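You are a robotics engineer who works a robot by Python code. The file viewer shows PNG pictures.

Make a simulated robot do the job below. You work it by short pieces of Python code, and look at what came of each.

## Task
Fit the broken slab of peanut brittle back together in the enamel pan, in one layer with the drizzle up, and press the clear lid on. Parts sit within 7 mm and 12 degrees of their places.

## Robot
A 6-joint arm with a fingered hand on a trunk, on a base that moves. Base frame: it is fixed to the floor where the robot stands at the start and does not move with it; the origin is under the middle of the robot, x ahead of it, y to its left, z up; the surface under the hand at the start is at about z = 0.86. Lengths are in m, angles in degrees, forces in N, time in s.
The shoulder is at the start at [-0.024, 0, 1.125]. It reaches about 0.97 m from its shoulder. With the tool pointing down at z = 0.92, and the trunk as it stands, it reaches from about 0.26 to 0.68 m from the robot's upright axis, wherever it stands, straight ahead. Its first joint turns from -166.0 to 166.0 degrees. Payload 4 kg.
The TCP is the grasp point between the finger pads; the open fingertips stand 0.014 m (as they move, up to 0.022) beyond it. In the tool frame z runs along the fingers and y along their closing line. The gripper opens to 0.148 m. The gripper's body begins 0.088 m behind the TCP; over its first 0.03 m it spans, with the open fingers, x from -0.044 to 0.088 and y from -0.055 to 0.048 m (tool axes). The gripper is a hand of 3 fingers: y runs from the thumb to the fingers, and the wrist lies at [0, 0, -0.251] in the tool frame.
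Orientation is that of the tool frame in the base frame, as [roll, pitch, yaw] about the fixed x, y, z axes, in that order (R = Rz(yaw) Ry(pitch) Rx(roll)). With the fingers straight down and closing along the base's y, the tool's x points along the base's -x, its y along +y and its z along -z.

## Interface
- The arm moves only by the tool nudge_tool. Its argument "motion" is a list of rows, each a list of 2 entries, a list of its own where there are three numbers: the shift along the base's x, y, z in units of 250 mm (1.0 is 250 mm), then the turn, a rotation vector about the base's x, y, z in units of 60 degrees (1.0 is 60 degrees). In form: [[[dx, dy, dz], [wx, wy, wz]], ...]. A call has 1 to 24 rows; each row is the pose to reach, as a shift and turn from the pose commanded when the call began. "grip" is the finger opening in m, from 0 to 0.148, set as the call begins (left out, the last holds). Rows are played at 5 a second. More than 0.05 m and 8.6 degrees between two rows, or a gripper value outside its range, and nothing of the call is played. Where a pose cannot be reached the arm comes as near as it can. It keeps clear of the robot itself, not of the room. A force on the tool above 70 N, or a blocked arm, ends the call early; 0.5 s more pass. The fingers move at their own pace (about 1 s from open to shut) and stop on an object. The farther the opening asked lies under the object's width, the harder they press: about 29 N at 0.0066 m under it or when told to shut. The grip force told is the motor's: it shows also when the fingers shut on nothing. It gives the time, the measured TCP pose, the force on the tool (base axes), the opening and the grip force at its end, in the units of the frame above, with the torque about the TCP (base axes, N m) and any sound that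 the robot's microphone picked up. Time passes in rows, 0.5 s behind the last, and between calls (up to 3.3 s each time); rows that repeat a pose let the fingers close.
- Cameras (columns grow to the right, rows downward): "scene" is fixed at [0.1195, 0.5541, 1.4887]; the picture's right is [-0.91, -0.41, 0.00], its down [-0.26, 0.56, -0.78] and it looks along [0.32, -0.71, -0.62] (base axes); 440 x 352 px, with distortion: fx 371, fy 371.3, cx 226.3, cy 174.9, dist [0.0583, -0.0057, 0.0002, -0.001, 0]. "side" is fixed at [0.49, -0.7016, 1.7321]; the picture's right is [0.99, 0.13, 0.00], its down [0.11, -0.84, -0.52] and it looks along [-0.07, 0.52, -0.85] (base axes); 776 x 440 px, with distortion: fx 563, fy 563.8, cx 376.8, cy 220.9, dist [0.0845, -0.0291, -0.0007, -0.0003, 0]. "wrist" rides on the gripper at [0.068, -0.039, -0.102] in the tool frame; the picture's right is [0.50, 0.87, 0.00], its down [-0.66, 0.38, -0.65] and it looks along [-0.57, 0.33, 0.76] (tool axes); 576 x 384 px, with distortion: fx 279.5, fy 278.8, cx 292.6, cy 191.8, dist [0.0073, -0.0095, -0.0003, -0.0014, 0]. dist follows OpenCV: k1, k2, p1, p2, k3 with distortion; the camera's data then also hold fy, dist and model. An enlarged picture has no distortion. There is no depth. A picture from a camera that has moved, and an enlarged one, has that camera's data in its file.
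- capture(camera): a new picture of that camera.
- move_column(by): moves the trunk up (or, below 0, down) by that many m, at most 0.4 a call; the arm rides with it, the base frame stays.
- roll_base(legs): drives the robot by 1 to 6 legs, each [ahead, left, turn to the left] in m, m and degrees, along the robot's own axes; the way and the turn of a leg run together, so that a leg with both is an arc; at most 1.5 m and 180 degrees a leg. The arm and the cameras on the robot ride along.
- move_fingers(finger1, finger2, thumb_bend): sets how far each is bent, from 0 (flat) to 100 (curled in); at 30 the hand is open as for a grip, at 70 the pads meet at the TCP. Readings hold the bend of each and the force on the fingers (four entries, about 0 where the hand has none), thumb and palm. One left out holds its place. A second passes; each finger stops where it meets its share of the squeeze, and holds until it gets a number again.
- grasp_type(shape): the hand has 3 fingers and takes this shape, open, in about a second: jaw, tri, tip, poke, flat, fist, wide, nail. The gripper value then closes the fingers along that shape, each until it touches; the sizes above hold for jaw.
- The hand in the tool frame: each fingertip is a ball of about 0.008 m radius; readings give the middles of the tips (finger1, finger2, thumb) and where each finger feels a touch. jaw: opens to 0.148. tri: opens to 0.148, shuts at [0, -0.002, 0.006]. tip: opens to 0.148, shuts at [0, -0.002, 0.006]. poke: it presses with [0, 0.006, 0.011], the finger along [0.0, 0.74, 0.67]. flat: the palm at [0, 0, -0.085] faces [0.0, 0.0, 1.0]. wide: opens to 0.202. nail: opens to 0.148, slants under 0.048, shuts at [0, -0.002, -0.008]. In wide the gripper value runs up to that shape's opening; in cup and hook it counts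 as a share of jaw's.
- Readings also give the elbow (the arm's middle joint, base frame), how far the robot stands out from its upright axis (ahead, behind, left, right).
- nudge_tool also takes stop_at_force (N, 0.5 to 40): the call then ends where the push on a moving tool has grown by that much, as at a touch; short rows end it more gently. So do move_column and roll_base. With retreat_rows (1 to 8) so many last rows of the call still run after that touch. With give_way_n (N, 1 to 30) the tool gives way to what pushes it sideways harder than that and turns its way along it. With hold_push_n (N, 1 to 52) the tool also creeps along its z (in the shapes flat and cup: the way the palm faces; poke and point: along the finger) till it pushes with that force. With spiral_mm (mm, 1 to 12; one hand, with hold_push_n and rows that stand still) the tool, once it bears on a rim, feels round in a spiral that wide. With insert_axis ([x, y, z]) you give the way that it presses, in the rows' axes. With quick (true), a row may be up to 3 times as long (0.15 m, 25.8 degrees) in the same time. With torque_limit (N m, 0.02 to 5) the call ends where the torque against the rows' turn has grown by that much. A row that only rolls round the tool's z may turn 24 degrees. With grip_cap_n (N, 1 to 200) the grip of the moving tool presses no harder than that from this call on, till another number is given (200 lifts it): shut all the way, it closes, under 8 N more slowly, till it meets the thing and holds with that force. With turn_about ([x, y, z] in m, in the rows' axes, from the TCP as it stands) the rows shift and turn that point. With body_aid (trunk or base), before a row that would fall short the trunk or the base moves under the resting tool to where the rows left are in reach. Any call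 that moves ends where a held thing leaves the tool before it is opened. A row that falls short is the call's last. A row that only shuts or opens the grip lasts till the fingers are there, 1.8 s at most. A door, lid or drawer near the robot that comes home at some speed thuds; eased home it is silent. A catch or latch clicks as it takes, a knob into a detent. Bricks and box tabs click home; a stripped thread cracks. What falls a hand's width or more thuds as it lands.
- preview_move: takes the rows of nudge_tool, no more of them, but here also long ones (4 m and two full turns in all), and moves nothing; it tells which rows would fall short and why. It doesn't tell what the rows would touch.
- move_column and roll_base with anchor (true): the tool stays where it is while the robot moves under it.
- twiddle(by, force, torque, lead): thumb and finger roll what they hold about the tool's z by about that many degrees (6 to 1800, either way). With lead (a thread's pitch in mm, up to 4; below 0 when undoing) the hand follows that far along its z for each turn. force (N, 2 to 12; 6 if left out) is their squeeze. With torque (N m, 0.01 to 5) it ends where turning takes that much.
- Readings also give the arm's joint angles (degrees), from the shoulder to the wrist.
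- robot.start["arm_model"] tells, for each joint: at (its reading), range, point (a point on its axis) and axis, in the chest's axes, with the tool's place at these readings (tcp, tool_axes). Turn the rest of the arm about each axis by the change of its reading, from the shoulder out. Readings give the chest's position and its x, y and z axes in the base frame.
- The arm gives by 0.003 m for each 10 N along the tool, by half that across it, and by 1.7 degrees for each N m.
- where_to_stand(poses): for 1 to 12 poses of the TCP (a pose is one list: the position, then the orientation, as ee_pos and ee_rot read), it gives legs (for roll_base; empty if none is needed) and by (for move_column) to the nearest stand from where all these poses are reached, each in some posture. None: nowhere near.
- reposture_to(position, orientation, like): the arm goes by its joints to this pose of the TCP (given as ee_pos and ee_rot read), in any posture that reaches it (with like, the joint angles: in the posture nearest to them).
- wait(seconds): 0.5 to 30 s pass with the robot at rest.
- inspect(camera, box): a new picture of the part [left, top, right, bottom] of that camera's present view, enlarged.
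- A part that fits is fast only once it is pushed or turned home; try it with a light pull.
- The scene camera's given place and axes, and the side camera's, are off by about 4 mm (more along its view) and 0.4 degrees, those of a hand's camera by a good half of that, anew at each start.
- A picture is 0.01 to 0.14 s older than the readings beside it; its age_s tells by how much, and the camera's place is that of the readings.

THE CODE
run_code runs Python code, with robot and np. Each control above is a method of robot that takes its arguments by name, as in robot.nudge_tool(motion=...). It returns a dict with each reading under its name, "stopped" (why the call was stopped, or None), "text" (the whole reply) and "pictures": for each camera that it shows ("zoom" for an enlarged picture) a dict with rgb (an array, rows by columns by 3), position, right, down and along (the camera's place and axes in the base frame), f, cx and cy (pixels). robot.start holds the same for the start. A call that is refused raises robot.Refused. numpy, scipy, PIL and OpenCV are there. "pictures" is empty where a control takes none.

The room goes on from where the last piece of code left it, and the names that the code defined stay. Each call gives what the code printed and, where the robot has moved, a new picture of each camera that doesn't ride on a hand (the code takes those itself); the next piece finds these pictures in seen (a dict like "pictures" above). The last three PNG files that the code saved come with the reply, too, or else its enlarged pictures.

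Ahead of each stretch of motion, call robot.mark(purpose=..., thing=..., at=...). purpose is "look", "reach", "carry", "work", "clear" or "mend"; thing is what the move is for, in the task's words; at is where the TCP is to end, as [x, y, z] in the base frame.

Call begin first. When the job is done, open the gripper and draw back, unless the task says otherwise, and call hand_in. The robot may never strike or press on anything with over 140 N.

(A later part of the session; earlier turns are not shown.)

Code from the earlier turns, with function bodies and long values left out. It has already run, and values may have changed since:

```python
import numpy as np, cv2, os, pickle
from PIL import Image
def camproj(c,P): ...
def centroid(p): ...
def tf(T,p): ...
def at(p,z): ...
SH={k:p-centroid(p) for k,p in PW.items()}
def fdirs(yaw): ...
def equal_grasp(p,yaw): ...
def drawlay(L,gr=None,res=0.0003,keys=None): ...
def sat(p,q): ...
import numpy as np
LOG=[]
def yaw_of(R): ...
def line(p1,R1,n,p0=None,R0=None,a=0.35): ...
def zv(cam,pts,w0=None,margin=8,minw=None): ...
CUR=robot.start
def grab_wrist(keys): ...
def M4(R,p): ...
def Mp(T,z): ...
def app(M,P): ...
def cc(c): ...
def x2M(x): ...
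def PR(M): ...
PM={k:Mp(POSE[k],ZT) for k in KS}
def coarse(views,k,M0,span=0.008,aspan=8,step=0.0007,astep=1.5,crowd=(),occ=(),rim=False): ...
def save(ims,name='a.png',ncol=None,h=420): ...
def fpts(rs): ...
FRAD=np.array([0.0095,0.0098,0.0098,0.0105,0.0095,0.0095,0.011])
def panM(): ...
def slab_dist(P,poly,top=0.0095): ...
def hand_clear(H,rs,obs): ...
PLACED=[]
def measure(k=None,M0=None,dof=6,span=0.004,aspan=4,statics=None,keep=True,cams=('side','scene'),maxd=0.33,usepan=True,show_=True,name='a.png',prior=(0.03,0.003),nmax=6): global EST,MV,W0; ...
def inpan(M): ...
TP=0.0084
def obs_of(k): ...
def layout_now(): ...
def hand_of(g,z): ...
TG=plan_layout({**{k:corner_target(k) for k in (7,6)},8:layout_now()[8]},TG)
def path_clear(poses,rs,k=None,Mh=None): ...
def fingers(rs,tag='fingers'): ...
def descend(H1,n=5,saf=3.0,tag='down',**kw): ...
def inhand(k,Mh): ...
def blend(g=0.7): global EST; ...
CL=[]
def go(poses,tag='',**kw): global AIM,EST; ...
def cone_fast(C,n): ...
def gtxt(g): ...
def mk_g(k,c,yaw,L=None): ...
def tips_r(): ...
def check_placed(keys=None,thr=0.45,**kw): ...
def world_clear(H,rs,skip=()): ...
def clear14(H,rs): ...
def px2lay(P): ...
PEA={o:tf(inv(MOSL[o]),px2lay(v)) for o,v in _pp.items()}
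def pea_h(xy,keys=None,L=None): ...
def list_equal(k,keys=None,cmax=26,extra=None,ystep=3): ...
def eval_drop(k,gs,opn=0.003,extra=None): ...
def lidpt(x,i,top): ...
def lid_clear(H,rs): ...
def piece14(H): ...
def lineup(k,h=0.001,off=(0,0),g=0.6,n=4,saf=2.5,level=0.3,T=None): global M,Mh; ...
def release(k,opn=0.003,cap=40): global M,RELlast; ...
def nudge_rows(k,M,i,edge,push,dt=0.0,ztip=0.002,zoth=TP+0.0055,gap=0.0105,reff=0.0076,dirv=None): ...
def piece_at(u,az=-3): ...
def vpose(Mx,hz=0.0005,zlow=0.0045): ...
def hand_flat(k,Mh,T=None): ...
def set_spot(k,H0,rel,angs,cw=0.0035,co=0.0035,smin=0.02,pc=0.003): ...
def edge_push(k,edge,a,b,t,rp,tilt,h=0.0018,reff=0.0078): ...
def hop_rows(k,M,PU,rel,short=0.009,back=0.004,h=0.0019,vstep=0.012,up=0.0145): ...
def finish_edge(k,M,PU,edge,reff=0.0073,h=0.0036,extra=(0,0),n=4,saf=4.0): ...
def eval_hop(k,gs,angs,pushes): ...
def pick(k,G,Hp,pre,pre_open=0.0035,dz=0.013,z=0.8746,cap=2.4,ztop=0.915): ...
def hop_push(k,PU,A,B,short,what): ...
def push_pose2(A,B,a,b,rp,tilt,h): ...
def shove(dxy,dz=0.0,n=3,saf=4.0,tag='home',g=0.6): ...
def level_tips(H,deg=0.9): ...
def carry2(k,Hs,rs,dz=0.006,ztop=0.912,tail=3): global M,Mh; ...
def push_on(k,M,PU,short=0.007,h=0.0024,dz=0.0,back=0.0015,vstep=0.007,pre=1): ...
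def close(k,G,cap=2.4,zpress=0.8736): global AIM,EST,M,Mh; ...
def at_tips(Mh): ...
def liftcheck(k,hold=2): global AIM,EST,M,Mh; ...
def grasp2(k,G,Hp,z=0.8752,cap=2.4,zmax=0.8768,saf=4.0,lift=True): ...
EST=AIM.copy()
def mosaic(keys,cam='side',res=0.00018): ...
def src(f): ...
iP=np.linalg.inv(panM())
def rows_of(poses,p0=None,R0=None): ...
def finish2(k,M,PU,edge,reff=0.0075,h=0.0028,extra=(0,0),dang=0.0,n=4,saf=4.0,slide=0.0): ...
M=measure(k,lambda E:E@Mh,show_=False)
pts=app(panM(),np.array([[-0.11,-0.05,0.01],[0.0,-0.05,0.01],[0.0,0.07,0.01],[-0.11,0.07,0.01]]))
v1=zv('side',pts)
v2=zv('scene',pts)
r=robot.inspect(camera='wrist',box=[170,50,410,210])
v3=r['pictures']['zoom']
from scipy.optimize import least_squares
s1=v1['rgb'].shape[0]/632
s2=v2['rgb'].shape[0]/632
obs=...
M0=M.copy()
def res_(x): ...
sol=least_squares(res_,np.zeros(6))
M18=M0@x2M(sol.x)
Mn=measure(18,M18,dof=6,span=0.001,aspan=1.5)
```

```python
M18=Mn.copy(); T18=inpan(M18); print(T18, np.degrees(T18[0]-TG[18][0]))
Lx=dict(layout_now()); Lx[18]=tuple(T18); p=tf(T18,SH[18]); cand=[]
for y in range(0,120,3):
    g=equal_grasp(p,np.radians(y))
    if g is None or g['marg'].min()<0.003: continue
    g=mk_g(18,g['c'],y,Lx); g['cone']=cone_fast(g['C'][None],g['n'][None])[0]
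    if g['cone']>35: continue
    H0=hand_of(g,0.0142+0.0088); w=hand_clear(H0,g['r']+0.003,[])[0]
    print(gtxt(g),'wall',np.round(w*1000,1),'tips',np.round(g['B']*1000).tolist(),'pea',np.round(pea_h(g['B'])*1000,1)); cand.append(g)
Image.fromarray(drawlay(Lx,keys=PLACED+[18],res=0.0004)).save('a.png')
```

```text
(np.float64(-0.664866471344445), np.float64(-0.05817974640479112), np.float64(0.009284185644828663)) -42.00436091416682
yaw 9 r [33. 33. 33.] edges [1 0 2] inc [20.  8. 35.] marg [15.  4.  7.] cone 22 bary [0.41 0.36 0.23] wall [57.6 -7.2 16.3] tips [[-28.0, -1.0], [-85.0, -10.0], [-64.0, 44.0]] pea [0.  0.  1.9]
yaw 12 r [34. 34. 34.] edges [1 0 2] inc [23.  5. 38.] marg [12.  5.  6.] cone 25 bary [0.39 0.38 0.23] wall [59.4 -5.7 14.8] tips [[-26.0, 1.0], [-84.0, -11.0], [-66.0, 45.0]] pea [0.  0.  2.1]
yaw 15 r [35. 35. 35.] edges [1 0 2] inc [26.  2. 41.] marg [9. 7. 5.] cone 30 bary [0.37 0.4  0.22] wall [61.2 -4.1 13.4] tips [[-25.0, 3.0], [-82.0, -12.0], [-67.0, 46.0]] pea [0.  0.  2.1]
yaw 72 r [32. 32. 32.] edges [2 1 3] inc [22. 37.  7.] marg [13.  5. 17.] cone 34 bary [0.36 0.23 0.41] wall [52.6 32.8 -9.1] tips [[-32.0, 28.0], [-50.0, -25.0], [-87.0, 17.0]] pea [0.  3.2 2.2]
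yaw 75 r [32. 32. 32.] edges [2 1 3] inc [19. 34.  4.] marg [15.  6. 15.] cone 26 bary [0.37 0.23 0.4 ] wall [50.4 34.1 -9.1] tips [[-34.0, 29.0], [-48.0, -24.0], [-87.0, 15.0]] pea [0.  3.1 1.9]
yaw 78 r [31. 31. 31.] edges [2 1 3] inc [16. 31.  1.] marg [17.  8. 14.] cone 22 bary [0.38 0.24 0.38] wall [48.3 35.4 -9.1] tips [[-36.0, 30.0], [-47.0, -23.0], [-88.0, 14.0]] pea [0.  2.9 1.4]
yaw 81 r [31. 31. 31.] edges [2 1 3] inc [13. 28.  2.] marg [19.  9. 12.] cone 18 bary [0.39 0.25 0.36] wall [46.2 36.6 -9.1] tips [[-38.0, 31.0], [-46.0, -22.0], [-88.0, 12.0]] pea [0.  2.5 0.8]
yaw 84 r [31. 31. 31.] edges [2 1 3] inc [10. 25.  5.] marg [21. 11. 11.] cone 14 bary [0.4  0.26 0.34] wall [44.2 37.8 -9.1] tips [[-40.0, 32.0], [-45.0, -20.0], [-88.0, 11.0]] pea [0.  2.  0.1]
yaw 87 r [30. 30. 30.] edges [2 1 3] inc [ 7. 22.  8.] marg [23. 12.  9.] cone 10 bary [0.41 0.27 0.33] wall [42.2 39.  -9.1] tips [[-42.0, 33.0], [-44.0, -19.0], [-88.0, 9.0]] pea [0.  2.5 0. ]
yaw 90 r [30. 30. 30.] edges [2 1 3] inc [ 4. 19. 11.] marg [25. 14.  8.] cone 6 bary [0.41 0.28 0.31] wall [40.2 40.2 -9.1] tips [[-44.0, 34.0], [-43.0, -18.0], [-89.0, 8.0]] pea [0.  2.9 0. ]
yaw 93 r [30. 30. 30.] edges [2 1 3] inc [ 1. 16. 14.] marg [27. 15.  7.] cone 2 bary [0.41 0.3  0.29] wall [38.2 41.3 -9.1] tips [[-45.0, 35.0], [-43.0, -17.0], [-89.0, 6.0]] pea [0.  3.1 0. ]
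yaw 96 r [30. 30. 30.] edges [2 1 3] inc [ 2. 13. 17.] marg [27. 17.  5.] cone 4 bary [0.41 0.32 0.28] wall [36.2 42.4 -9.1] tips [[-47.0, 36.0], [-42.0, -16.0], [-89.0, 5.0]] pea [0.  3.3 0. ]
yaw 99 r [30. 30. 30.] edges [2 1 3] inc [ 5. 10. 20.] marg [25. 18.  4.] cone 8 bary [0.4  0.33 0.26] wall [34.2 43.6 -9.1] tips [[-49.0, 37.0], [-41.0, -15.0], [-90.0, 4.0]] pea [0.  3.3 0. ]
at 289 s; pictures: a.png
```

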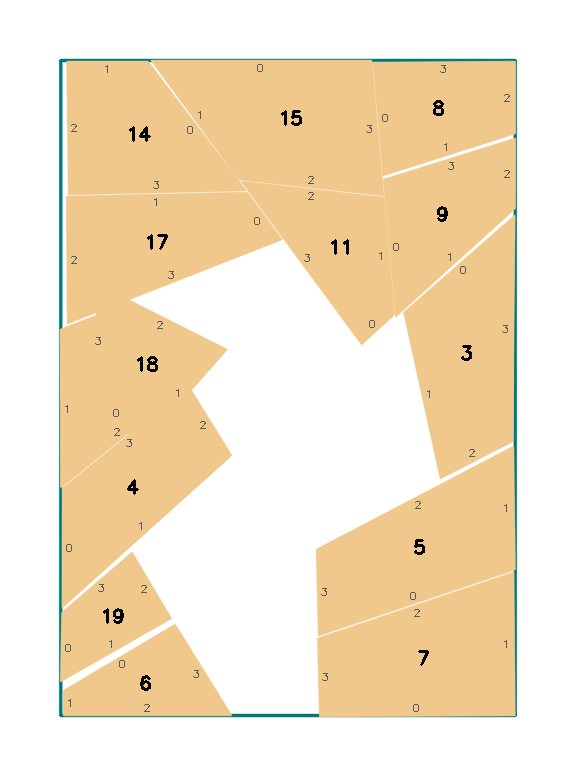

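```python
tagof={c['n']-1:c['tag'] for c in CL}
for i,r_ in enumerate(LOG):
    try:
        t_=np.array(r_['fingertips']); rr=np.linalg.norm(t_[:,:2],axis=1)*1000; ffk=[a for a in r_ if 'force on' in a or 'finger_force' in a]
        if r_.get('touch'): print(i,r_['time'],tagof.get(i,'-'),np.round(rr,1),np.round(t_[:,2]*1000,1),[r_[a] for a in ffk if a!='force'][-1:],[None if x is None else round(x[2]*1000,1) for x in r_['touch']],str(r_['stopped'])[:30])
    except Exception as ex: print(i,'err',ex); break
print({a:b for a,b in CUR.items() if a not in('text','pictures')})
```

```text
4 8.8 - [24.9 23.8 26.5] [6.  4.8 5.1] [] [4.6, 5.6, 5.1] None
5 12.9 - [24.7 23.5 26.5] [5.1 5.2 5.1] [] [5.3, 4.9, 4.5] None
6 14.2 - [24.7 24.6 26.5] [5.1 4.9 5.1] [] [6.1, 5.4, 5.3] stopped in row 4: the force on
13 26.4 - [53.5 17.  49.9] [5.8 6.9 6.1] [] [5.3, 12.1, 5.5] None
14 31.5 - [52.6 15.3 49.9] [6.1 7.2 6.1] [] [10.1, 11.7, 6.6] None
15 32.8 - [48.6 14.5 48.6] [6.4 7.7 6.9] [] [11.8, 12.1, 12.8] stopped in row 4: the force on
17 36.4 - [57.1 23.3 54.5] [6.3 6.8 5.8] [] [14.5, None, None] None
18 37.7 - [58.7 23.3 54.5] [6.8 6.8 5.8] [] [15.6, None, None] stopped in row 4: the force on
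22 43.7 - [27.5 27.9 27.2] [6.2 5.8 5.8] [] [15.3, None, None] None
23 44.6 - [23.  22.7 21.9] [5.  5.4 5.1] [] [5.3, 4.9, 4.8] None
24 47.4 carry [23.2 23.2 21.9] [5.1 5.2 5.1] [] [5.1, 4.5, 4.8] None
25 48.5 set [23.2 23.3 21.9] [5.1 5.5 5.1] [] [5.3, 5.5, 4.6] None
26 50.7 tip [26.3 25.  26. ] [5.9 5.8 6.6] [] [None, None, 15.4] None
27 53.6 push [16.1 15.3 16.3] [6.2 6.2 5.2] [] [None, None, 14.3] None
32 62.3 down [43.9 44.2 42.3] [7.2 5.7 5.7] [] [14.2, None, None] None
33 63.4 close [32.6 31.1 35.2] [6.6 4.9 6. ] [] [5.0, 5.0, 8.7] None
34 65.2 seat [33.1 32.5 35.2] [4.7 5.3 6. ] [] [6.2, 4.9, 9.5] None
35 66.2 lift [33.1 32.5 35.2] [4.7 5.3 6. ] [] [6.0, 4.7, 5.7] None
36 67.3 rise [33.1 32.5 34.7] [6.8 5.3 7.4] [] [6.1, 5.4, 7.5] None
37 70.5 carry [33.1 32.6 34.7] [6.8 6.9 7.4] [] [5.8, 6.3, 7.1] None
38 71.7 set [33.1 32.6 34.7] [6.8 6.9 7.4] [] [5.9, 5.8, 8.1] None
40 76.3 home [40.2 39.4 39.9] [6.5 6.6 6. ] [] [15.8, 14.5, None] None
44 82.7 down [36.1 36.3 36.3] [7.1 5.8 5.7] [] [15.3, None, None] None
45 83.7 close [31.2 29.7 29.9] [6.7 6.  6.1] [] [10.9, 7.8, 7.6] None
46 87.3 carry [30.  29.7 29.9] [5.2 6.  6.1] [] [6.2, 5.7, 5.3] None
47 88.3 set [30.  29.7 29.9] [5.2 6.  6.1] [] [6.3, 6.2, 6.0] None
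50 94.2 home [19.9 20.7 20. ] [5.6 5.5 6.4] [] [None, 15.7, None] None
55 102.8 - [32.2 22.6 28.2] [5.4 5.7 6.5] [] [6.2, None, 6.5] None
56 103.6 - [32.2 21.  25.5] [5.4 6.3 5.9] [] [6.2, 5.5, 6.9] None
57 107.4 carry [32.2 21.  25.5] [5.4 5.9 5.9] [] [6.1, 5.9, 4.9] None
58 108.9 line up [32.8 21.  27.1] [6.5 5.9 5.2] [] [6.8, 6.4, 12.7] stopped in row 4: the force on
59 110.2 - [35.8 22.4 31.8] [5.8 5.8 5.8] [] [None, None, 14.6] None
62 113.9 - [36.  19.3 30. ] [6.5 6.1 6.4] [] [None, 9.1, None] None
67 123.9 down [43.8 43.1 43.8] [6.  5.6 5.6] [] [14.7, None, None] stopped in row 5: the force on
68 125.1 close [36.7 36.9 37.9] [6.5 6.1 5.5] [] [7.8, 5.5, 6.2] None
69 128.7 carry [36.7 36.6 37.9] [6.5 6.2 5.5] [] [6.3, 7.0, 6.1] None
70 129.7 set [36.7 36.6 37.9] [6.5 6.2 5.5] [] [6.0, 6.0, 6.1] None
71 133.2 push [41.6 42.  42. ] [5.5 5.8 6.4] [] [15.5, None, None] None
72 134.4 home [42.  40.7 42. ] [5.4 5.7 6.4] [] [15.2, None, None] None
73 135.0 home [41.3 42.8 42. ] [6.1 6.3 6.4] [] [11.8, None, None] None
77 140.9 down [22.5 63.  31.2] [6.5 6.6 5.8] [] [14.9, None, None] None
78 141.9 - [20.7 58.4 28.5] [5.9 5.8 8.3] [] [None, None, 16.6] None
79 142.6 ease [20.7 58.4 26.5] [5.9 5.8 8.7] [] [None, None, 17.2] None
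80 143.7 - [20.7 57.6 31.1] [5.9 5.8 9.8] [] [None, None, 16.8] None
85 148.8 - [14.8 58.6 19. ] [5.8 5.6 5.3] [] [6.7, 7.1, 6.9] None
86 149.7 lift [14.8 58.7 20.5] [5.8 6.1 6.4] [] [7.2, 8.4, None] None
87 150.8 down [14.8 58.7 20.5] [5.8 6.1 6.4] [] [6.7, 5.3, 5.6] None
88 151.7 - [11.7 59.2 17.6] [5.5 5.7 6. ] [] [4.9, 5.6, 6.4] None
89 152.5 lift [12.4 59.2 17.6] [4.9 5.7 6. ] [] [5.2, 6.2, 6.3] None
92 158.9 down [30.1 29.1 30.3] [5.8 5.7 6.8] [] [14.6, None, None] None
93 160.1 close [27.2 25.8 23.5] [5.7 6.5 5.9] [] [9.0, 8.5, 6.2] None
94 161.0 lift [27.2 24.2 23.5] [5.7 6.4 5.9] [] [5.8, 5.5, 5.3] None
95 164.9 carry [27.9 25.8 23.5] [6.  6.2 5.9] [] [5.5, 5.8, 6.2] None
96 165.8 line up [27.9 25.8 23.5] [6.  6.2 5.9] [] [5.5, 9.2, 5.8] None
98 168.5 nudge [32.1 30.2 31.4] [6.4 5.7 6. ] [] [7.2, None, None] None
100 174.8 slide off [35.1 37.2 36.5] [4.4 5.7 6.1] [] [None, None, 7.4] None
102 176.7 close [31.1 32.2 31.5] [4.7 5.7 6.2] [] [5.1, 5.4, 5.9] None
103 179.3 carry [31.1 32.2 31.5] [4.7 5.7 6.2] [] [5.2, 6.5, 6.4] None
104 180.4 set [31.1 32.2 31.5] [4.7 5.7 6.2] [] [5.1, 6.4, 5.9] None
106 185.8 push [25.  19.3 19.5] [7.8 6.3 5.9] [] [17.0, None, None] None
108 188.0 home [20.2 19.3 19.5] [5.9 6.3 5.9] [] [15.1, None, 11.2] None
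112 194.2 close [28.9 29.5 27.7] [5.9 6.6 6.4] [] [5.3, 6.9, 7.4] None
113 197.5 carry [28.9 29.5 27.7] [5.9 6.6 6.4] [] [6.5, 5.8, 6.0] None
114 198.9 set [28.9 30.5 27.7] [5.9 6.  6.4] [] [6.5, 6.4, 5.7] stopped in row 4: the force on
116 203.9 push [19.6 19.4 18.7] [5.6 6.  6. ] [] [15.4, None, 14.7] None
118 207.2 push [27.8 28.1 27.6] [5.3 5.8 5.4] [] [None, None, 14.4] None
122 213.4 down [34.7 35.  33.6] [5.4 6.2 6.6] [] [14.8, None, None] None
123 214.1 close [30.5 30.  29.4] [5.2 5.3 4.8] [] [4.9, 4.6, 5.0] None
125 217.1 down [34.9 34.8 34.5] [6.8 7.1 5.9] [] [None, 15.1, 14.0] None
126 218.2 close [27.9 30.3 28.4] [5.  4.3 6.2] [] [4.6, 8.2, 11.3] None
127 219.1 lift [27.9 30.2 28.4] [5.  6.  6.2] [] [4.8, 6.3, 5.5] None
128 222.3 carry [27.4 29.3 28.4] [5.1 4.9 6.2] [] [5.0, 4.7, 6.3] None
129 223.4 set [27.9 30.6 27.9] [7.  6.7 4.7] [] [11.2, 6.4, 5.0] None
130 225.8 push [33.5 32.4 33.4] [6.  6.2 6.5] [] [15.1, None, 15.1] stopped in row 6: the force on
136 236.5 close [25.2 27.2 26. ] [5.7 6.4 5.7] [] [6.8, 6.1, 9.1] None
137 237.4 lift [25.2 27.2 25.8] [5.7 6.4 7.3] [] [5.4, 6.2, 6.9] None
140 240.4 down [33.4 32.5 33.1] [6.6 5.7 5.7] [] [None, 14.7, None] None
141 241.9 close [26.8 27.1 28.3] [5.3 4.9 4.8] [] [11.1, 10.4, 4.7] None
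142 243.0 lift [26.6 27.7 28.3] [5.6 5.7 4.8] [] [5.7, 6.2, 5.1] None
143 245.2 carry low [27.1 27.2 28.1] [4.9 4.4 5.5] [] [5.2, 5.9, 6.0] None
144 247.8 carry [26.2 27.2 27.9] [5.8 4.4 5.8] [] [4.3, 5.0, 4.3] None
145 249.4 set [26.2 27.8 27.2] [5.8 5.8 5.2] [] [4.9, 10.4, 4.7] stopped in row 4: the force on
151 261.8 close [22.7 23.1 20.8] [5.4 5.1 5. ] [] [6.5, 11.3, 9.0] None
152 262.9 lift [23.3 23.1 21.8] [5.  5.1 6. ] [] [6.1, 5.0, 5.1] None
153 267.6 carry [23.3 22.8 21.8] [5.8 4.6 6. ] [] [6.2, 5.5, 5.4] None
154 269.0 line up [23.5 22.8 21.8] [4.9 4.6 6. ] [] [5.5, 4.6, 7.3] stopped in row 3: the force on
162 284.0 close [28.6 28.  28.4] [5.9 5.4 6.5] [] [6.6, 9.8, 6.4] None
163 285.1 lift [28.6 28.6 28.4] [5.9 5.6 6.5] [] [6.1, 6.2, 6.3] None
{'stopped': 'stopped in row 15: the held thing left the tool; the commanded pose is now the measured one', 'time': 288.5, 'ee_pos': [0.4166, -0.1311, 0.9113], 'ee_rot': [-179.3, 0.2, 151.0], 'force': [-0.4, 0.3, -0.8], 'moment': [0.01, 0.03, 0.02], 'width': 0.0286, 'grasp_force': 2.9, 'shape': 'jaw', 'bend': [62.0, 62.0, 62.0], 'finger forces': [0.0, 0.0, 0.1, 0.0, 0.1, 0.0], 'fingertips': [[0.019, 0.0108, 0.0059], [-0.0191, 0.0108, 0.0062], [0.0, -0.0233, 0.0069]], 'joint angles': [-13.8, 18.5, 0.0, 125.4, -5.2, 29.1, -42.7], 'elbow': [0.2239, -0.1851, 1.4489], "joints allow a turn about the tool's z of": [210.0, -130.0], 'trunk travel left (down, up)': [-0.275, 0.042], 'robot x, y, heading': [0.0542, -0.2221, 0.4], 'stands out': [0.425, 0.278, 0.351, 0.26], 'chest position': [0.0013, -0.2215, 1.1299], 'chest axes': [[0.9912, 0.0011, -0.1325], [-0.001, 1.0, 0.001], [0.1325, -0.0009, 0.9912]], 'stopped in row 15': 'the held thing left the tool; the commanded pose is now the measured one', 'M': array([[-0.87543499,  0.48333423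, -0.00126749,  0.41679064],
       [ 0.48331075,  0.8753597 , -0.01249472, -0.12981028],
       [-0.00492962, -0.01155091, -0.99992113,  0.91031462],
       [ 0.        ,  0.        ,  0.        ,  1.        ]])}
at 289 s; pictures: none, as the robot has not moved
```

```python
for i in list(range(3,8))+list(range(11,17))+list(range(53,60))+list(range(76,92)):
    r_=LOG[i]; t_=np.array(r_['fingertips']); c_=[c for c in CL if c['n']-1==i]
    print(i,r_['time'],tagof.get(i,'-'),np.round(np.linalg.norm(t_[:,:2],axis=1)*1000,1),r_['finger forces'],r_['grasp_force'],r_['force'],c_[0]['kw'] if c_ else '')
for r_ in (0.012,0.02,0.03,0.045,0.057): 
    P=fpts(np.array([r_]*3))[2]; print(r_,np.round(np.c_[-P[:,1],P[:,2]]*1000).tolist())
print({o_:np.round(tf(inpan(PM[o_]),PEA[o_])*1000).tolist() for o_ in (16,4,17)})
```

```text
3 7.7 - [34.9 35.3 34.7] [0.1, 0.3, 0.1, 0.0, 0.0, 0.0] 0.1 [0.2, -0.3, -0.2] 
4 8.8 - [24.9 23.8 26.5] [5.8, 5.2, 0.0, 0.0, 6.0, 0.1] 8.2 [0.4, -0.3, 0.5] 
5 12.9 - [24.7 23.5 26.5] [6.8, 3.0, 0.0, 0.1, 7.7, 0.0] 8.3 [0.1, 0.4, 0.0] 
6 14.2 - [24.7 24.6 26.5] [6.8, 2.9, 0.1, 0.0, 7.8, 0.0] 8.2 [-0.3, 0.5, 0.5] 
7 17.1 - [31.5 31.  31.8] [0.1, 0.0, 0.0, 0.0, 0.0, 0.1] 0.0 [0.0, 0.5, 0.0] 
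11 23.9 - [59.6 20.7 59.9] [0.0, 0.0, 0.0, 0.0, 0.0, 0.0] 0.1 [0.3, 0.7, -0.3] 
12 25.2 - [59.6 20.7 59.9] [0.0, 0.0, 0.0, 0.1, 0.0, 0.0] 0.1 [-0.1, -0.3, 0.3] 
13 26.4 - [53.5 17.  49.9] [4.4, 5.2, 0.1, 0.1, 5.3, 0.0] 7.3 [0.6, -0.8, 3.4] 
14 31.5 - [52.6 15.3 49.9] [3.4, 1.3, 0.1, 0.0, 3.9, 0.0] 4.1 [-1.4, 0.7, 1.3] 
15 32.8 - [48.6 14.5 48.6] [1.6, 0.3, 0.1, 0.0, 2.8, 0.1] 2.0 [-0.6, 0.3, 3.9] 
16 34.0 - [58.7 21.5 54.5] [0.0, 0.0, 0.0, 0.1, 0.1, 0.0] 0.5 [-0.6, 0.5, -0.3] 
53 100.2 down [37.1 26.1 33.6] [0.0, 0.1, 0.0, 0.0, 0.0, 0.0] 0.0 [0.4, -0.8, 0.0] {'grip_cap_n': 40}
54 101.5 down [37.1 25.8 33.6] [0.0, 0.0, 0.1, 0.0, 0.0, 0.0] 0.0 [-0.8, 0.9, -0.3] {'grip_cap_n': 3.0, 'stop_at_force': 5.0}
55 102.8 - [32.2 22.6 28.2] [0.5, 0.0, 0.0, 0.1, 0.7, 0.0] 0.4 [-0.5, 0.3, -0.3] 
56 103.6 - [32.2 21.  25.5] [1.8, 0.8, 0.0, 0.1, 1.8, 0.0] 2.2 [-0.2, 0.1, -0.5] 
57 107.4 carry [32.2 21.  25.5] [1.9, 0.7, 0.1, 0.0, 1.7, 0.1] 2.2 [0.2, -0.6, -0.8] {'quick': True}
58 108.9 line up [32.8 21.  27.1] [1.3, 1.0, 0.0, 0.0, 2.7, 0.0] 3.1 [-0.2, 0.2, 2.8] {'stop_at_force': 2.5}
59 110.2 - [35.8 22.4 31.8] [0.3, 0.0, 0.0, 0.0, 1.7, 0.0] 0.9 [0.7, -0.2, 1.2] 
76 139.5 - [22.5 63.  31.2] [0.1, 0.0, 0.0, 0.0, 0.0, 0.0] 0.0 [-0.6, -1.3, 0.4] 
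77 140.9 down [22.5 63.  31.2] [2.4, 0.2, 0.0, 0.1, 0.1, 0.1] 0.9 [-0.3, 0.7, 1.7] {'grip_cap_n': 6.5, 'stop_at_force': 5.0}
78 141.9 - [20.7 58.4 28.5] [0.0, 0.2, 0.0, 0.1, 7.2, 0.0] 4.2 [-2.9, -1.0, 7.7] 
79 142.6 ease [20.7 58.4 26.5] [0.0, 0.0, 0.0, 0.0, 3.0, 0.0] 1.3 [-0.5, -1.3, 2.3] {}
80 143.7 - [20.7 57.6 31.1] [0.0, 0.1, 0.1, 0.0, 3.2, 0.1] 1.7 [0.3, 1.1, 3.0] 
81 144.6 lift [20.7 57.6 29.7] [0.1, 0.0, 0.1, 0.1, 0.0, 0.0] 0.1 [0.7, 0.6, -0.1] {'grip_cap_n': 40}
82 145.5 - [22.9 62.3 32.1] [0.1, 0.0, 0.0, 0.0, 0.0, 0.1] 0.1 [-0.1, 0.5, 0.1] 
83 146.5 down [22.9 62.3 32.1] [0.0, 0.0, 0.0, 0.0, 0.1, 0.0] 0.1 [0.7, 1.3, 0.2] {'grip_cap_n': 4.0, 'stop_at_force': 3.0}
84 147.8 - [17.3 58.6 23.7] [0.1, 0.1, 0.0, 0.1, 0.1, 0.0] 0.4 [-0.3, 0.0, 0.1] 
85 148.8 - [14.8 58.6 19. ] [0.9, 1.6, 0.0, 0.0, 0.8, 0.1] 1.4 [0.2, -1.1, 1.1] 
86 149.7 lift [14.8 58.7 20.5] [1.5, 1.4, 0.0, 0.1, 0.0, 0.0] 1.0 [0.2, 0.1, -0.3] {}
87 150.8 down [14.8 58.7 20.5] [0.6, 1.3, 0.1, 0.0, 0.3, 0.0] 1.2 [0.2, 0.4, 0.2] {'grip_cap_n': 7.0, 'stop_at_force': 6.0}
88 151.7 - [11.7 59.2 17.6] [1.6, 3.2, 0.1, 0.0, 1.7, 0.1] 3.5 [-1.2, -0.5, 0.9] 
89 152.5 lift [12.4 59.2 17.6] [1.9, 3.0, 0.1, 0.0, 1.3, 0.0] 3.0 [-1.1, 0.7, -1.1] {}
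90 154.7 carry [12.  55.5 17.6] [0.0, 0.0, 0.0, 0.0, 0.0, 0.0] 0.0 [0.5, 1.3, 0.5] {}
91 157.7 over [30.1 29.1 30.3] [0.0, 0.0, 0.0, 0.0, 0.0, 0.0] 0.1 [0.4, 0.2, 0.3] {'grip': 0.044383864714188356, 'grip_cap_n': 40}
0.012 [[14.0, 5.0], [18.0, -1.0], [22.0, -7.0], [27.0, -13.0], [34.0, -21.0], [41.0, -29.0], [48.0, -36.0]]
0.02 [[22.0, 5.0], [25.0, -2.0], [29.0, -8.0], [32.0, -14.0], [39.0, -23.0], [46.0, -31.0], [53.0, -39.0]]
0.03 [[32.0, 5.0], [34.0, -2.0], [36.0, -9.0], [39.0, -16.0], [45.0, -25.0], [51.0, -34.0], [58.0, -43.0]]
0.045 [[46.0, 5.0], [48.0, -2.0], [49.0, -10.0], [50.0, -17.0], [55.0, -27.0], [59.0, -36.0], [64.0, -46.0]]
0.057 [[58.0, 5.0], [59.0, -2.0], [59.0, -10.0], [59.0, -17.0], [62.0, -27.0], [64.0, -38.0], [67.0, -48.0]]
{16: [[-79.0, 18.0], [-57.0, 12.0]], 4: [[-44.0, -12.0], [-54.0, -22.0], [-37.0, -24.0], [-71.0, -42.0], [-79.0, -54.0], [-84.0, -69.0]], 17: [[-55.0, 69.0], [-20.0, 71.0], [-74.0, 63.0], [-63.0, 53.0], [-42.0, 52.0]]}
at 289 s; pictures: none, as the robot has not moved
```

```python
p=tf(T18,SH[18]); cen=centroid(p); gsj=[]
for y in range(132,158,2):   # finger2 points at yaw-150 ... test both conventions via j
    pass
res=[]
for y in np.arange(10,42,2):
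    D=fdirs(np.radians(y))
    for cx in np.arange(-0.058,-0.034,0.001):
        for cy in np.arange(0.012,0.034,0.001):
            g=mk_g(18,(cx,cy),y,Lx)
            if g is None or list(g['j'])!=[2,0,2] or g['r'].min()<0.0135 or g['marg'].min()<0.008: continue
            res.append(g)
print(len(res)); cn=cone_fast(np.array([g['C'] for g in res]),np.array([g['n'] for g in res])); out=[]
for g,c in zip(res,cn):
    g['cone']=c; H0=hand_of(g,0.0142+0.0086); w=hand_clear(H0,g['r']+np.array([0.006,0.003,0.006]),[])[0].min(); g['wall']=w
    out.append((c+5000*max(0,0.002-w)+100*max(0,0.16-g['bary'].min())+200*abs(g['r'][0]-g['r'][2]),g))
out.sort(key=lambda x:x[0])
for c,g in out[:8]: print(round(c,1),gtxt(g),'wall',round(g['wall']*1000,1),np.round(g['B']*1000).tolist())
```

```text
135
8.9 yaw 32 r [20. 51. 18.] edges [2 0 2] inc [62. 15. 58.] marg [13. 15.  9.] cone 9 bary [0.35 0.46 0.19] wall 2.3 [[-33.0, 29.0], [-77.0, -17.0], [-63.0, 44.0]]
8.9 yaw 32 r [20. 52. 18.] edges [2 0 2] inc [62. 15. 58.] marg [11. 15. 11.] cone 9 bary [0.29 0.45 0.26] wall 4.0 [[-31.0, 28.0], [-75.0, -19.0], [-61.0, 43.0]]
8.9 yaw 32 r [21. 51. 19.] edges [2 0 2] inc [62. 15. 58.] marg [11. 16. 10.] cone 9 bary [0.31 0.46 0.23] wall 3.3 [[-31.0, 28.0], [-76.0, -18.0], [-62.0, 43.0]]
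8.9 yaw 32 r [22. 50. 20.] edges [2 0 2] inc [62. 15. 58.] marg [11. 15.  8.] cone 9 bary [0.33 0.46 0.21] wall 2.7 [[-31.0, 28.0], [-77.0, -17.0], [-64.0, 44.0]]
8.9 yaw 32 r [21. 52. 19.] edges [2 0 2] inc [62. 15. 58.] marg [ 9. 14. 12.] cone 9 bary [0.25 0.45 0.3 ] wall 5.0 [[-29.0, 27.0], [-74.0, -20.0], [-60.0, 42.0]]
8.9 yaw 32 r [22. 51. 20.] edges [2 0 2] inc [62. 15. 58.] marg [ 9. 15. 10.] cone 9 bary [0.27 0.45 0.27] wall 4.4 [[-29.0, 27.0], [-75.0, -19.0], [-62.0, 43.0]]
8.9 yaw 32 r [23. 50. 21.] edges [2 0 2] inc [62. 15. 58.] marg [ 9. 16.  9.] cone 8 bary [0.3  0.45 0.25] wall 3.7 [[-29.0, 27.0], [-76.0, -18.0], [-63.0, 44.0]]
9.1 yaw 30 r [18. 53. 14.] edges [2 0 2] inc [64. 13. 56.] marg [12. 16. 17.] cone 8 bary [0.26 0.45 0.29] wall 3.4 [[-31.0, 28.0], [-76.0, -18.0], [-56.0, 40.0]]
at 289 s; pictures: none, as the robot has not moved
```

```python
obs18=obs_of(18)
for c,g in out[:40]:
    if g['r'][0]>0.0195 or g['wall']<0.003: continue
    Hrel=np.linalg.inv(Mp(T18,TP))@hand_of(g,0.0142+0.0003); bst=[]
    for s in (20,23,26,29):
        for az in (92,96,100):
            T=np.array(TG[18])+np.r_[0,np.cos(np.radians(az))*s/1000,np.sin(np.radians(az))*s/1000]; H=Mp(T,TP)@Hrel
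            w,ob=hand_clear(H,g['r']+[0,0.004,0],obs18); pg=min(sat(tf(T,SH[18]),tf(inpan(PM[o_]),SH[o_])) for o_ in PLACED)
            bst.append((round(min(w.min(),ob.min(),pg)*1000,1),s,az,round(w.min()*1000,1),round(ob.min()*1000,1),round(pg*1000,1)))
    print(round(c,1),gtxt(g),np.round(g['c']*1000),'wall',round(g['wall']*1000,1),max(bst))
```

```text
9.1 yaw 30 r [18. 53. 14.] edges [2 0 2] inc [64. 13. 56.] marg [12. 16. 17.] cone 8 bary [0.26 0.45 0.29] [-49.  28.] wall 3.4 (np.float64(1.6), 26, 92, np.float64(1.6), np.float64(1.9), np.float64(2.3))
9.1 yaw 30 r [18. 54. 14.] edges [2 0 2] inc [64. 13. 56.] marg [10. 14. 19.] cone 8 bary [0.18 0.45 0.37] [-47.  27.] wall 5.1 (np.float64(1.7), 26, 92, np.float64(1.7), np.float64(2.8), np.float64(2.3))
9.2 yaw 30 r [19. 53. 15.] edges [2 0 2] inc [64. 13. 56.] marg [10. 15. 17.] cone 8 bary [0.21 0.45 0.34] [-48.  27.] wall 4.5 (np.float64(1.5), 26, 92, np.float64(1.5), np.float64(2.3), np.float64(2.3))
10.3 yaw 32 r [16. 53. 15.] edges [2 0 2] inc [62. 15. 58.] marg [15. 16. 13.] cone 10 bary [0.33 0.46 0.22] [-51.  29.] wall 3.3 (np.float64(0.9), 26, 92, np.float64(1.6), np.float64(0.9), np.float64(2.3))
10.3 yaw 32 r [16. 54. 15.] edges [2 0 2] inc [62. 15. 58.] marg [13. 14. 16.] cone 10 bary [0.25 0.45 0.3 ] [-49.  28.] wall 5.0 (np.float64(1.7), 26, 92, np.float64(1.7), np.float64(1.8), np.float64(2.3))
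10.3 yaw 32 r [16. 55. 15.] edges [2 0 2] inc [62. 15. 58.] marg [11. 12. 18.] cone 10 bary [0.17 0.44 0.39] [-47.  27.] wall 6.7 (np.float64(1.9), 26, 92, np.float64(1.9), np.float64(2.6), np.float64(2.3))
10.3 yaw 32 r [17. 53. 16.] edges [2 0 2] inc [62. 15. 58.] marg [13. 15. 14.] cone 10 bary [0.28 0.45 0.27] [-50.  28.] wall 4.3 (np.float64(1.3), 26, 92, np.float64(1.6), np.float64(1.3), np.float64(2.3))
10.3 yaw 32 r [17. 54. 16.] edges [2 0 2] inc [62. 15. 58.] marg [11. 13. 16.] cone 10 bary [0.21 0.45 0.35] [-48.  27.] wall 6.0 (np.float64(1.7), 26, 92, np.float64(1.7), np.float64(2.1), np.float64(2.3))
10.3 yaw 32 r [18. 53. 17.] edges [2 0 2] inc [62. 15. 58.] marg [13. 16. 12.] cone 10 bary [0.31 0.45 0.24] [-51.  28.] wall 3.6 (np.float64(0.8), 26, 92, np.float64(1.4), np.float64(0.8), np.float64(2.3))
10.3 yaw 32 r [18. 53. 17.] edges [2 0 2] inc [62. 15. 58.] marg [11. 14. 15.] cone 10 bary [0.24 0.45 0.32] [-49.  27.] wall 5.3 (np.float64(1.5), 26, 92, np.float64(1.5), np.float64(1.6), np.float64(2.3))
10.3 yaw 32 r [18. 54. 17.] edges [2 0 2] inc [62. 15. 58.] marg [ 9. 11. 17.] cone 10 bary [0.17 0.44 0.39] [-47.  26.] wall 7.0 (np.float64(1.7), 26, 92, np.float64(1.7), np.float64(2.4), np.float64(2.3))
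10.4 yaw 32 r [19. 52. 17.] edges [2 0 2] inc [62. 15. 58.] marg [11. 15. 13.] cone 10 bary [0.26 0.45 0.29] [-50.  27.] wall 4.7 (np.float64(1.1), 26, 92, np.float64(1.4), np.float64(1.1), np.float64(2.3))
10.4 yaw 32 r [19. 53. 17.] edges [2 0 2] inc [62. 15. 58.] marg [ 9. 12. 15.] cone 10 bary [0.2  0.44 0.36] [-48.  26.] wall 6.4 (np.float64(1.5), 26, 92, np.float64(1.5), np.float64(1.9), np.float64(2.3))
11.2 yaw 32 r [16. 54. 14.] edges [2 0 2] inc [62. 15. 58.] marg [15. 15. 15.] cone 11 bary [0.3  0.45 0.25] [-50.  29.] wall 4.0 (np.float64(1.4), 26, 92, np.float64(1.8), np.float64(1.4), np.float64(2.3))
11.2 yaw 32 r [16. 55. 14.] edges [2 0 2] inc [62. 15. 58.] marg [13. 13. 17.] cone 11 bary [0.22 0.45 0.34] [-48.  28.] wall 5.7 (np.float64(1.9), 26, 92, np.float64(1.9), np.float64(2.3), np.float64(2.3))
12.1 yaw 34 r [19. 52. 19.] edges [2 0 2] inc [60. 17. 60.] marg [13. 14. 10.] cone 12 bary [0.29 0.45 0.26] [-51.  27.] wall 5.5 (np.float64(0.4), 26, 92, np.float64(1.4), np.float64(0.4), np.float64(2.3))
12.1 yaw 34 r [19. 53. 19.] edges [2 0 2] inc [60. 17. 60.] marg [10. 11. 12.] cone 12 bary [0.23 0.44 0.33] [-49.  26.] wall 7.2 (np.float64(1.1), 26, 92, np.float64(1.5), np.float64(1.1), np.float64(2.3))
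12.1 yaw 34 r [19. 54. 19.] edges [2 0 2] inc [60. 17. 60.] marg [ 8.  9. 15.] cone 12 bary [0.16 0.44 0.4 ] [-47.  25.] wall 9.0 (np.float64(1.0), 26, 96, np.float64(1.6), np.float64(1.0), np.float64(4.2))
at 289 s; pictures: none, as the robot has not moved
```

```python
G=mk_g(18,(-0.049,0.028),32,Lx); G['cone']=10; print(gtxt(G))
Hp=panM()@hand_of(G,0.0142+0.0086); p1,R1=PR(Hp); p0,R0=PR(EST); print(yaw_of(R0),yaw_of(R1),np.round(p1,4))
ro=G['r']+np.array([0.006,0.0035,0.006])
path=line(p1+[0,0,0.016],R1,7,p0,R0,a=0.3)+[(p1+[0,0,0.012],R1)]
print(path_clear(path,ro)); print(robot.preview_move(motion=rows_of(path,p0,R0))['text'][:200])
for pp,RR in path: 
    Hq=iP@M4(RR,pp); print(np.round((slab_dist(app(Hq,fpts(ro)),p,0.0182+0.003)-FRAD).min()*1000,1),end=' ')
robot.mark(purpose='mend',thing='piece of brittle (18), fallen onto the laid pieces',at=[float(x) for x in p1])
go([(p0,R0)],'cap',grip_cap_n=40) if False else None
fingers(ro,'spread'); go(path,'over',grip_cap_n=40)
Mn=measure(18,M18,dof=6,span=0.001,aspan=1.5); print(np.round(app(iP@Mn,at(SH[18],0))*1000,1))
```

```text
yaw 32 r [16. 54. 15.] edges [2 0 2] inc [62. 15. 58.] marg [13. 14. 16.] cone 10 bary [0.25 0.45 0.3 ]
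151.09612754407925 -148.49065725239828 [ 0.4121 -0.1564  0.8874]
[19 17 13  9  8  9 11  9]
every row is in reach
fingertips at the last pose, as now bent (base frame): [[0.389, -0.157, 0.893], [0.422, -0.137, 0.893], [0.423, -0.176, 0.893]]
10.2 9.3 8.3 6.2 4.9 6.6 7.8 5.1 spread t 289.8 pos [0.4151, -0.1302, 0.9107] rot [-179.3, 0.3, 150.9] F [0.1, -0.2, 0.6] w 0.0226 gf 0.0 bend [62.0, 58.0, 63.0] r [23.2 28.  21.4] z [6.9 9.  5.8] ff [0.1, 0.1, 0.0, 0.1, 0.0, 0.0] j7 -42.5 
   asked r [22.5 57.4 20.9] bend [62.2 43.3 63. ]
Traceback (most recent call last):
  File "code231", line 10, in <module>
    fingers(ro,'spread'); go(path,'over',grip_cap_n=40)
                          ~~^^^^^^^^^^^^^^^^^^^^^^^^^^^
  File "code64", line 5, in go
    p0,R0=PR(EST); r=take(robot.nudge_tool(motion=rows_of(poses,p0,R0),**kw)); show(r,tag)
                          ~~~~~~~~~~~~~~~~^^^^^^^^^^^^^^^^^^^^^^^^^^^^^^^^^^
Refused: row 2 steps farther than a row can; nothing moved
at 290 s; pictures: scene, side
```

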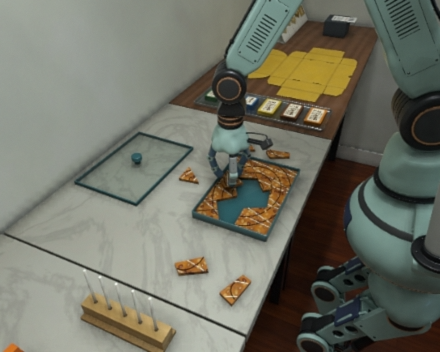

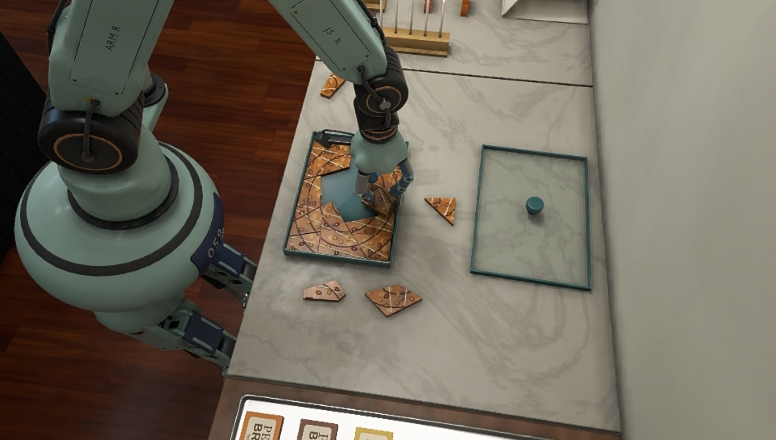

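```python
path=line(p1+[0,0,0.018],R1,10,p0,R0,a=0.25)+[(p1+[0,0,0.013],R1)]
print(path_clear(path,ro))
go(path,'over',grip_cap_n=40)
Mn=measure(18,M18,dof=6,span=0.001,aspan=1.5); print(np.round(app(iP@Mn,at(SH[18],0))*1000,1))
```

```text
[19 18 17 14 12 10 10 10 11 13 10]
over t 292.5 pos [0.412, -0.1557, 0.9006] rot [180.0, 0.2, -148.7] F [0.8, -0.3, -0.7] w 0.0227 gf 0.1 bend [62.0, 43.0, 63.0] r [23.2 59.3 21.4] z [6.9 6.2 5.8] ff [0.0, 0.1, 0.1, 0.0, 0.0, 0.0] j7 -109.2 
hand [ 412.47 -154.32  900.91] yaw -148.71 tilt [-0.02 -0.13] | -aim [0.4  2.05 0.51] [-0.02 -0.13 -0.22] | -read [0.8 0.8 0.1] | st [17, 16, 4, 11, 19, 10] n 24+[4, 8] res 0.05/0.31 sd [0.07 0.06 0.09]
 piece 18: ztop 883.04 tilt [-0.28 -0.24] sd [0.27 0.25 0.25 0.08 0.08 0.1 ]
[[-82.3  -1.3  18.5]
 [-58.4 -23.1  18.3]
 [-24.4  15.7  18.3]
 [-74.5  40.6  18.7]]
at 293 s; pictures: scene, side, a.png
```

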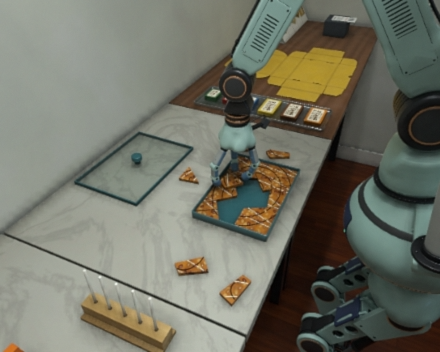

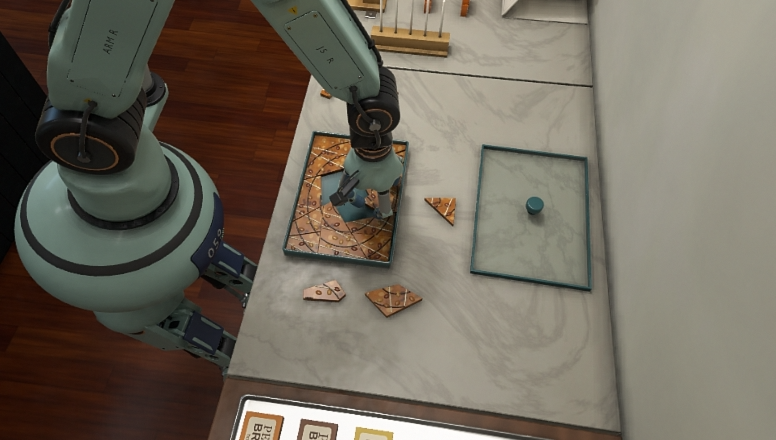

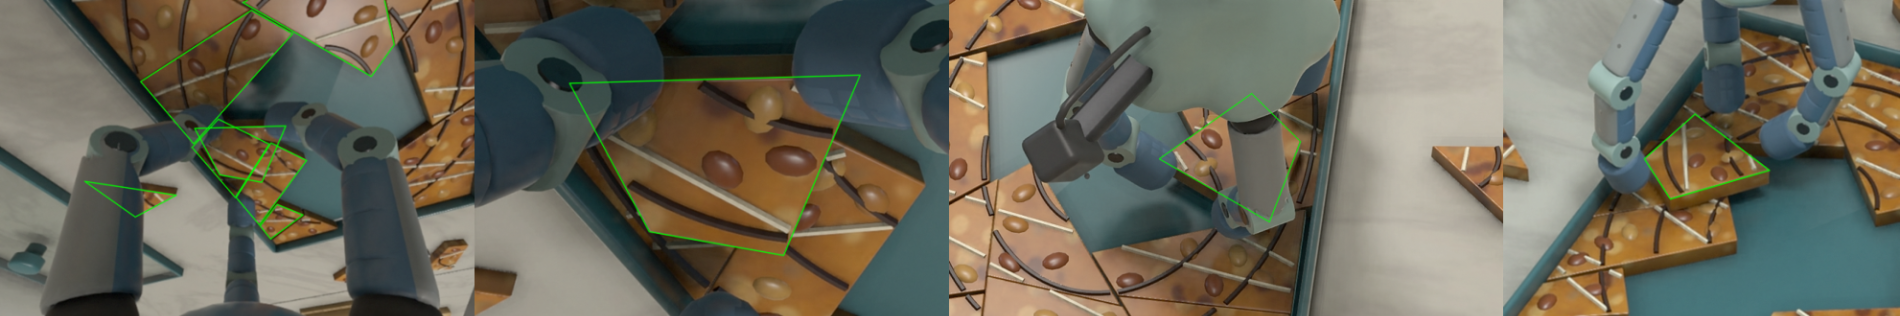

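```python
H1=Hp.copy(); H1[2,3]=0.8873; blend(0.7)
print(np.round(hand_clear(iP@H1,tips_r(),[])[0]*1000,1), np.round((slab_dist(app(iP@H1,fpts(tips_r())),p,0.0184)-FRAD).min(1)*1000,1))
descend(H1,n=5,saf=3.0,grip_cap_n=6.0)
Mn=measure(18,Mn,dof=6,span=0.001,aspan=1.5); print(np.round(app(iP@Mn,at(SH[18],0))*1000,1)); Mh=np.linalg.inv(EST)@Mn; inhand(18,Mh); print(np.round(at_tips(Mh),2),CUR.get('touch'))
```

```text
[57.1  3.8 18.9] [2.4 5.2 2.7]
down t 293.9 pos [0.4106, -0.1571, 0.888] rot [-179.9, 0.2, -148.7] F [0.7, 0.2, 2.0] w 0.0229 gf 1.1 bend [62.0, 43.0, 63.0] r [23.2 59.3 21.4] z [6.9 6.2 5.8] ff [0.0, 0.0, 0.0, 0.0, 1.8, 0.0] j7 -109.1 
hand [ 411.8  -155.98  888.64] yaw -148.72 tilt [-0.07 -0.19] | -aim [-0.28  0.38  1.34] [-0.07 -0.19 -0.23] | -read [1.  0.3 0.7] | st [17, 16, 4, 11, 19, 10] n 22+[4, 8] res 0.05/0.34 sd [0.06 0.06 0.09]
 piece 18: ztop 883.05 tilt [-0.35 -0.23] sd [0.21 0.24 0.22 0.08 0.08 0.08]
[[-82.3  -1.3  18.5]
 [-58.4 -23.1  18.3]
 [-24.4  15.8  18.4]
 [-74.6  40.6  18.7]]
in hand [-17.55  10.53   5.59] [-179.8    -0.21   69.78] tips (array([11.61, 13.62, 11.36]), array([-1.38, -0.45, -0.39]))
[5.52 5.72 5.44] [None, None, [0.0002, -0.0228, 0.0155]]
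at 294 s; pictures: scene, side, a.png
```

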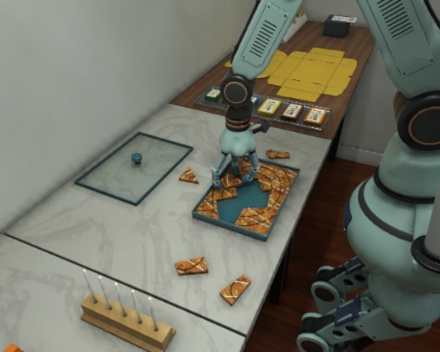

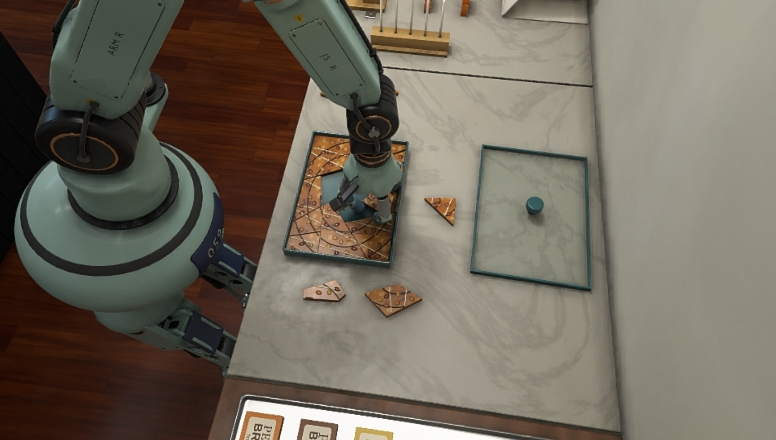

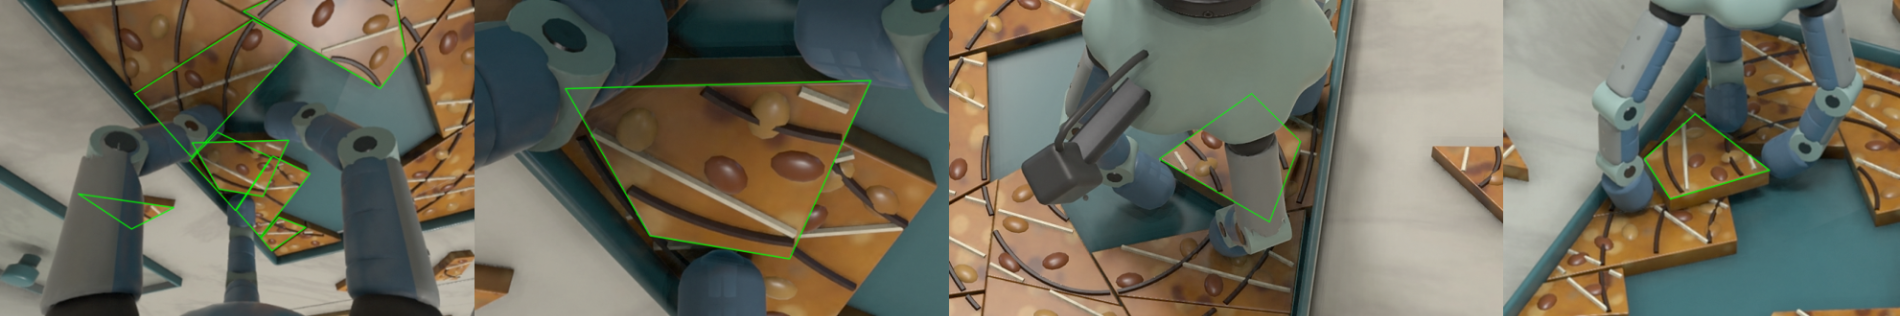

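```python
fingers(G['r']-np.array([0.005,0.0035,0.005]),'close')
Mn=measure(18,Mn,dof=6,span=0.003,aspan=4); print(np.round(app(iP@Mn,at(SH[18],0))*1000,1)); Mh=np.linalg.inv(EST)@Mn; inhand(18,Mh); print(np.round(at_tips(Mh),2),CUR.get('touch'))
```

```text
close t 294.8 pos [0.4107, -0.1571, 0.888] rot [-179.9, 0.3, -148.7] F [0.6, -0.9, 2.7] w 0.0171 gf 2.6 bend [64.0, 47.0, 64.0] r [18.7 51.6 19.3] z [7.4 6.3 5.5] ff [0.9, 2.2, 0.0, 0.1, 2.4, 0.0] j7 -109.1 
   asked r [11.5 50.4  9.9] bend [68.1 47.1 69. ]
hand [ 411.83 -156.01  888.63] yaw -148.75 tilt [-0.02 -0.2 ] | -aim [-0.24  0.35  1.33] [-0.02 -0.2  -0.25] | -read [1.1 0.1 0.5] | st [17, 16, 4, 11, 19, 10] n 21+[4, 8] res 0.05/0.33 sd [0.06 0.06 0.09]
 piece 18: ztop 883.10 tilt [-0.14 -0.84] sd [0.25 0.27 0.25 0.09 0.09 0.1 ]
[[-81.    0.4  18.8]
 [-57.  -21.2  18.4]
 [-23.2  17.9  18. ]
 [-73.6  42.3  18.8]]
in hand [-15.5    9.64   5.55] [179.7   -0.57  69.31] tips (array([6.86, 8.47, 7.5 ]), array([-1.59, -0.88, -0.04]))
[5.74 5.45 5.52] [[0.011, 0.013, 0.0072], [-0.039, 0.026, 0.0089], [0.0001, -0.0192, 0.0136]]
at 295 s; pictures: scene, side, a.png
```

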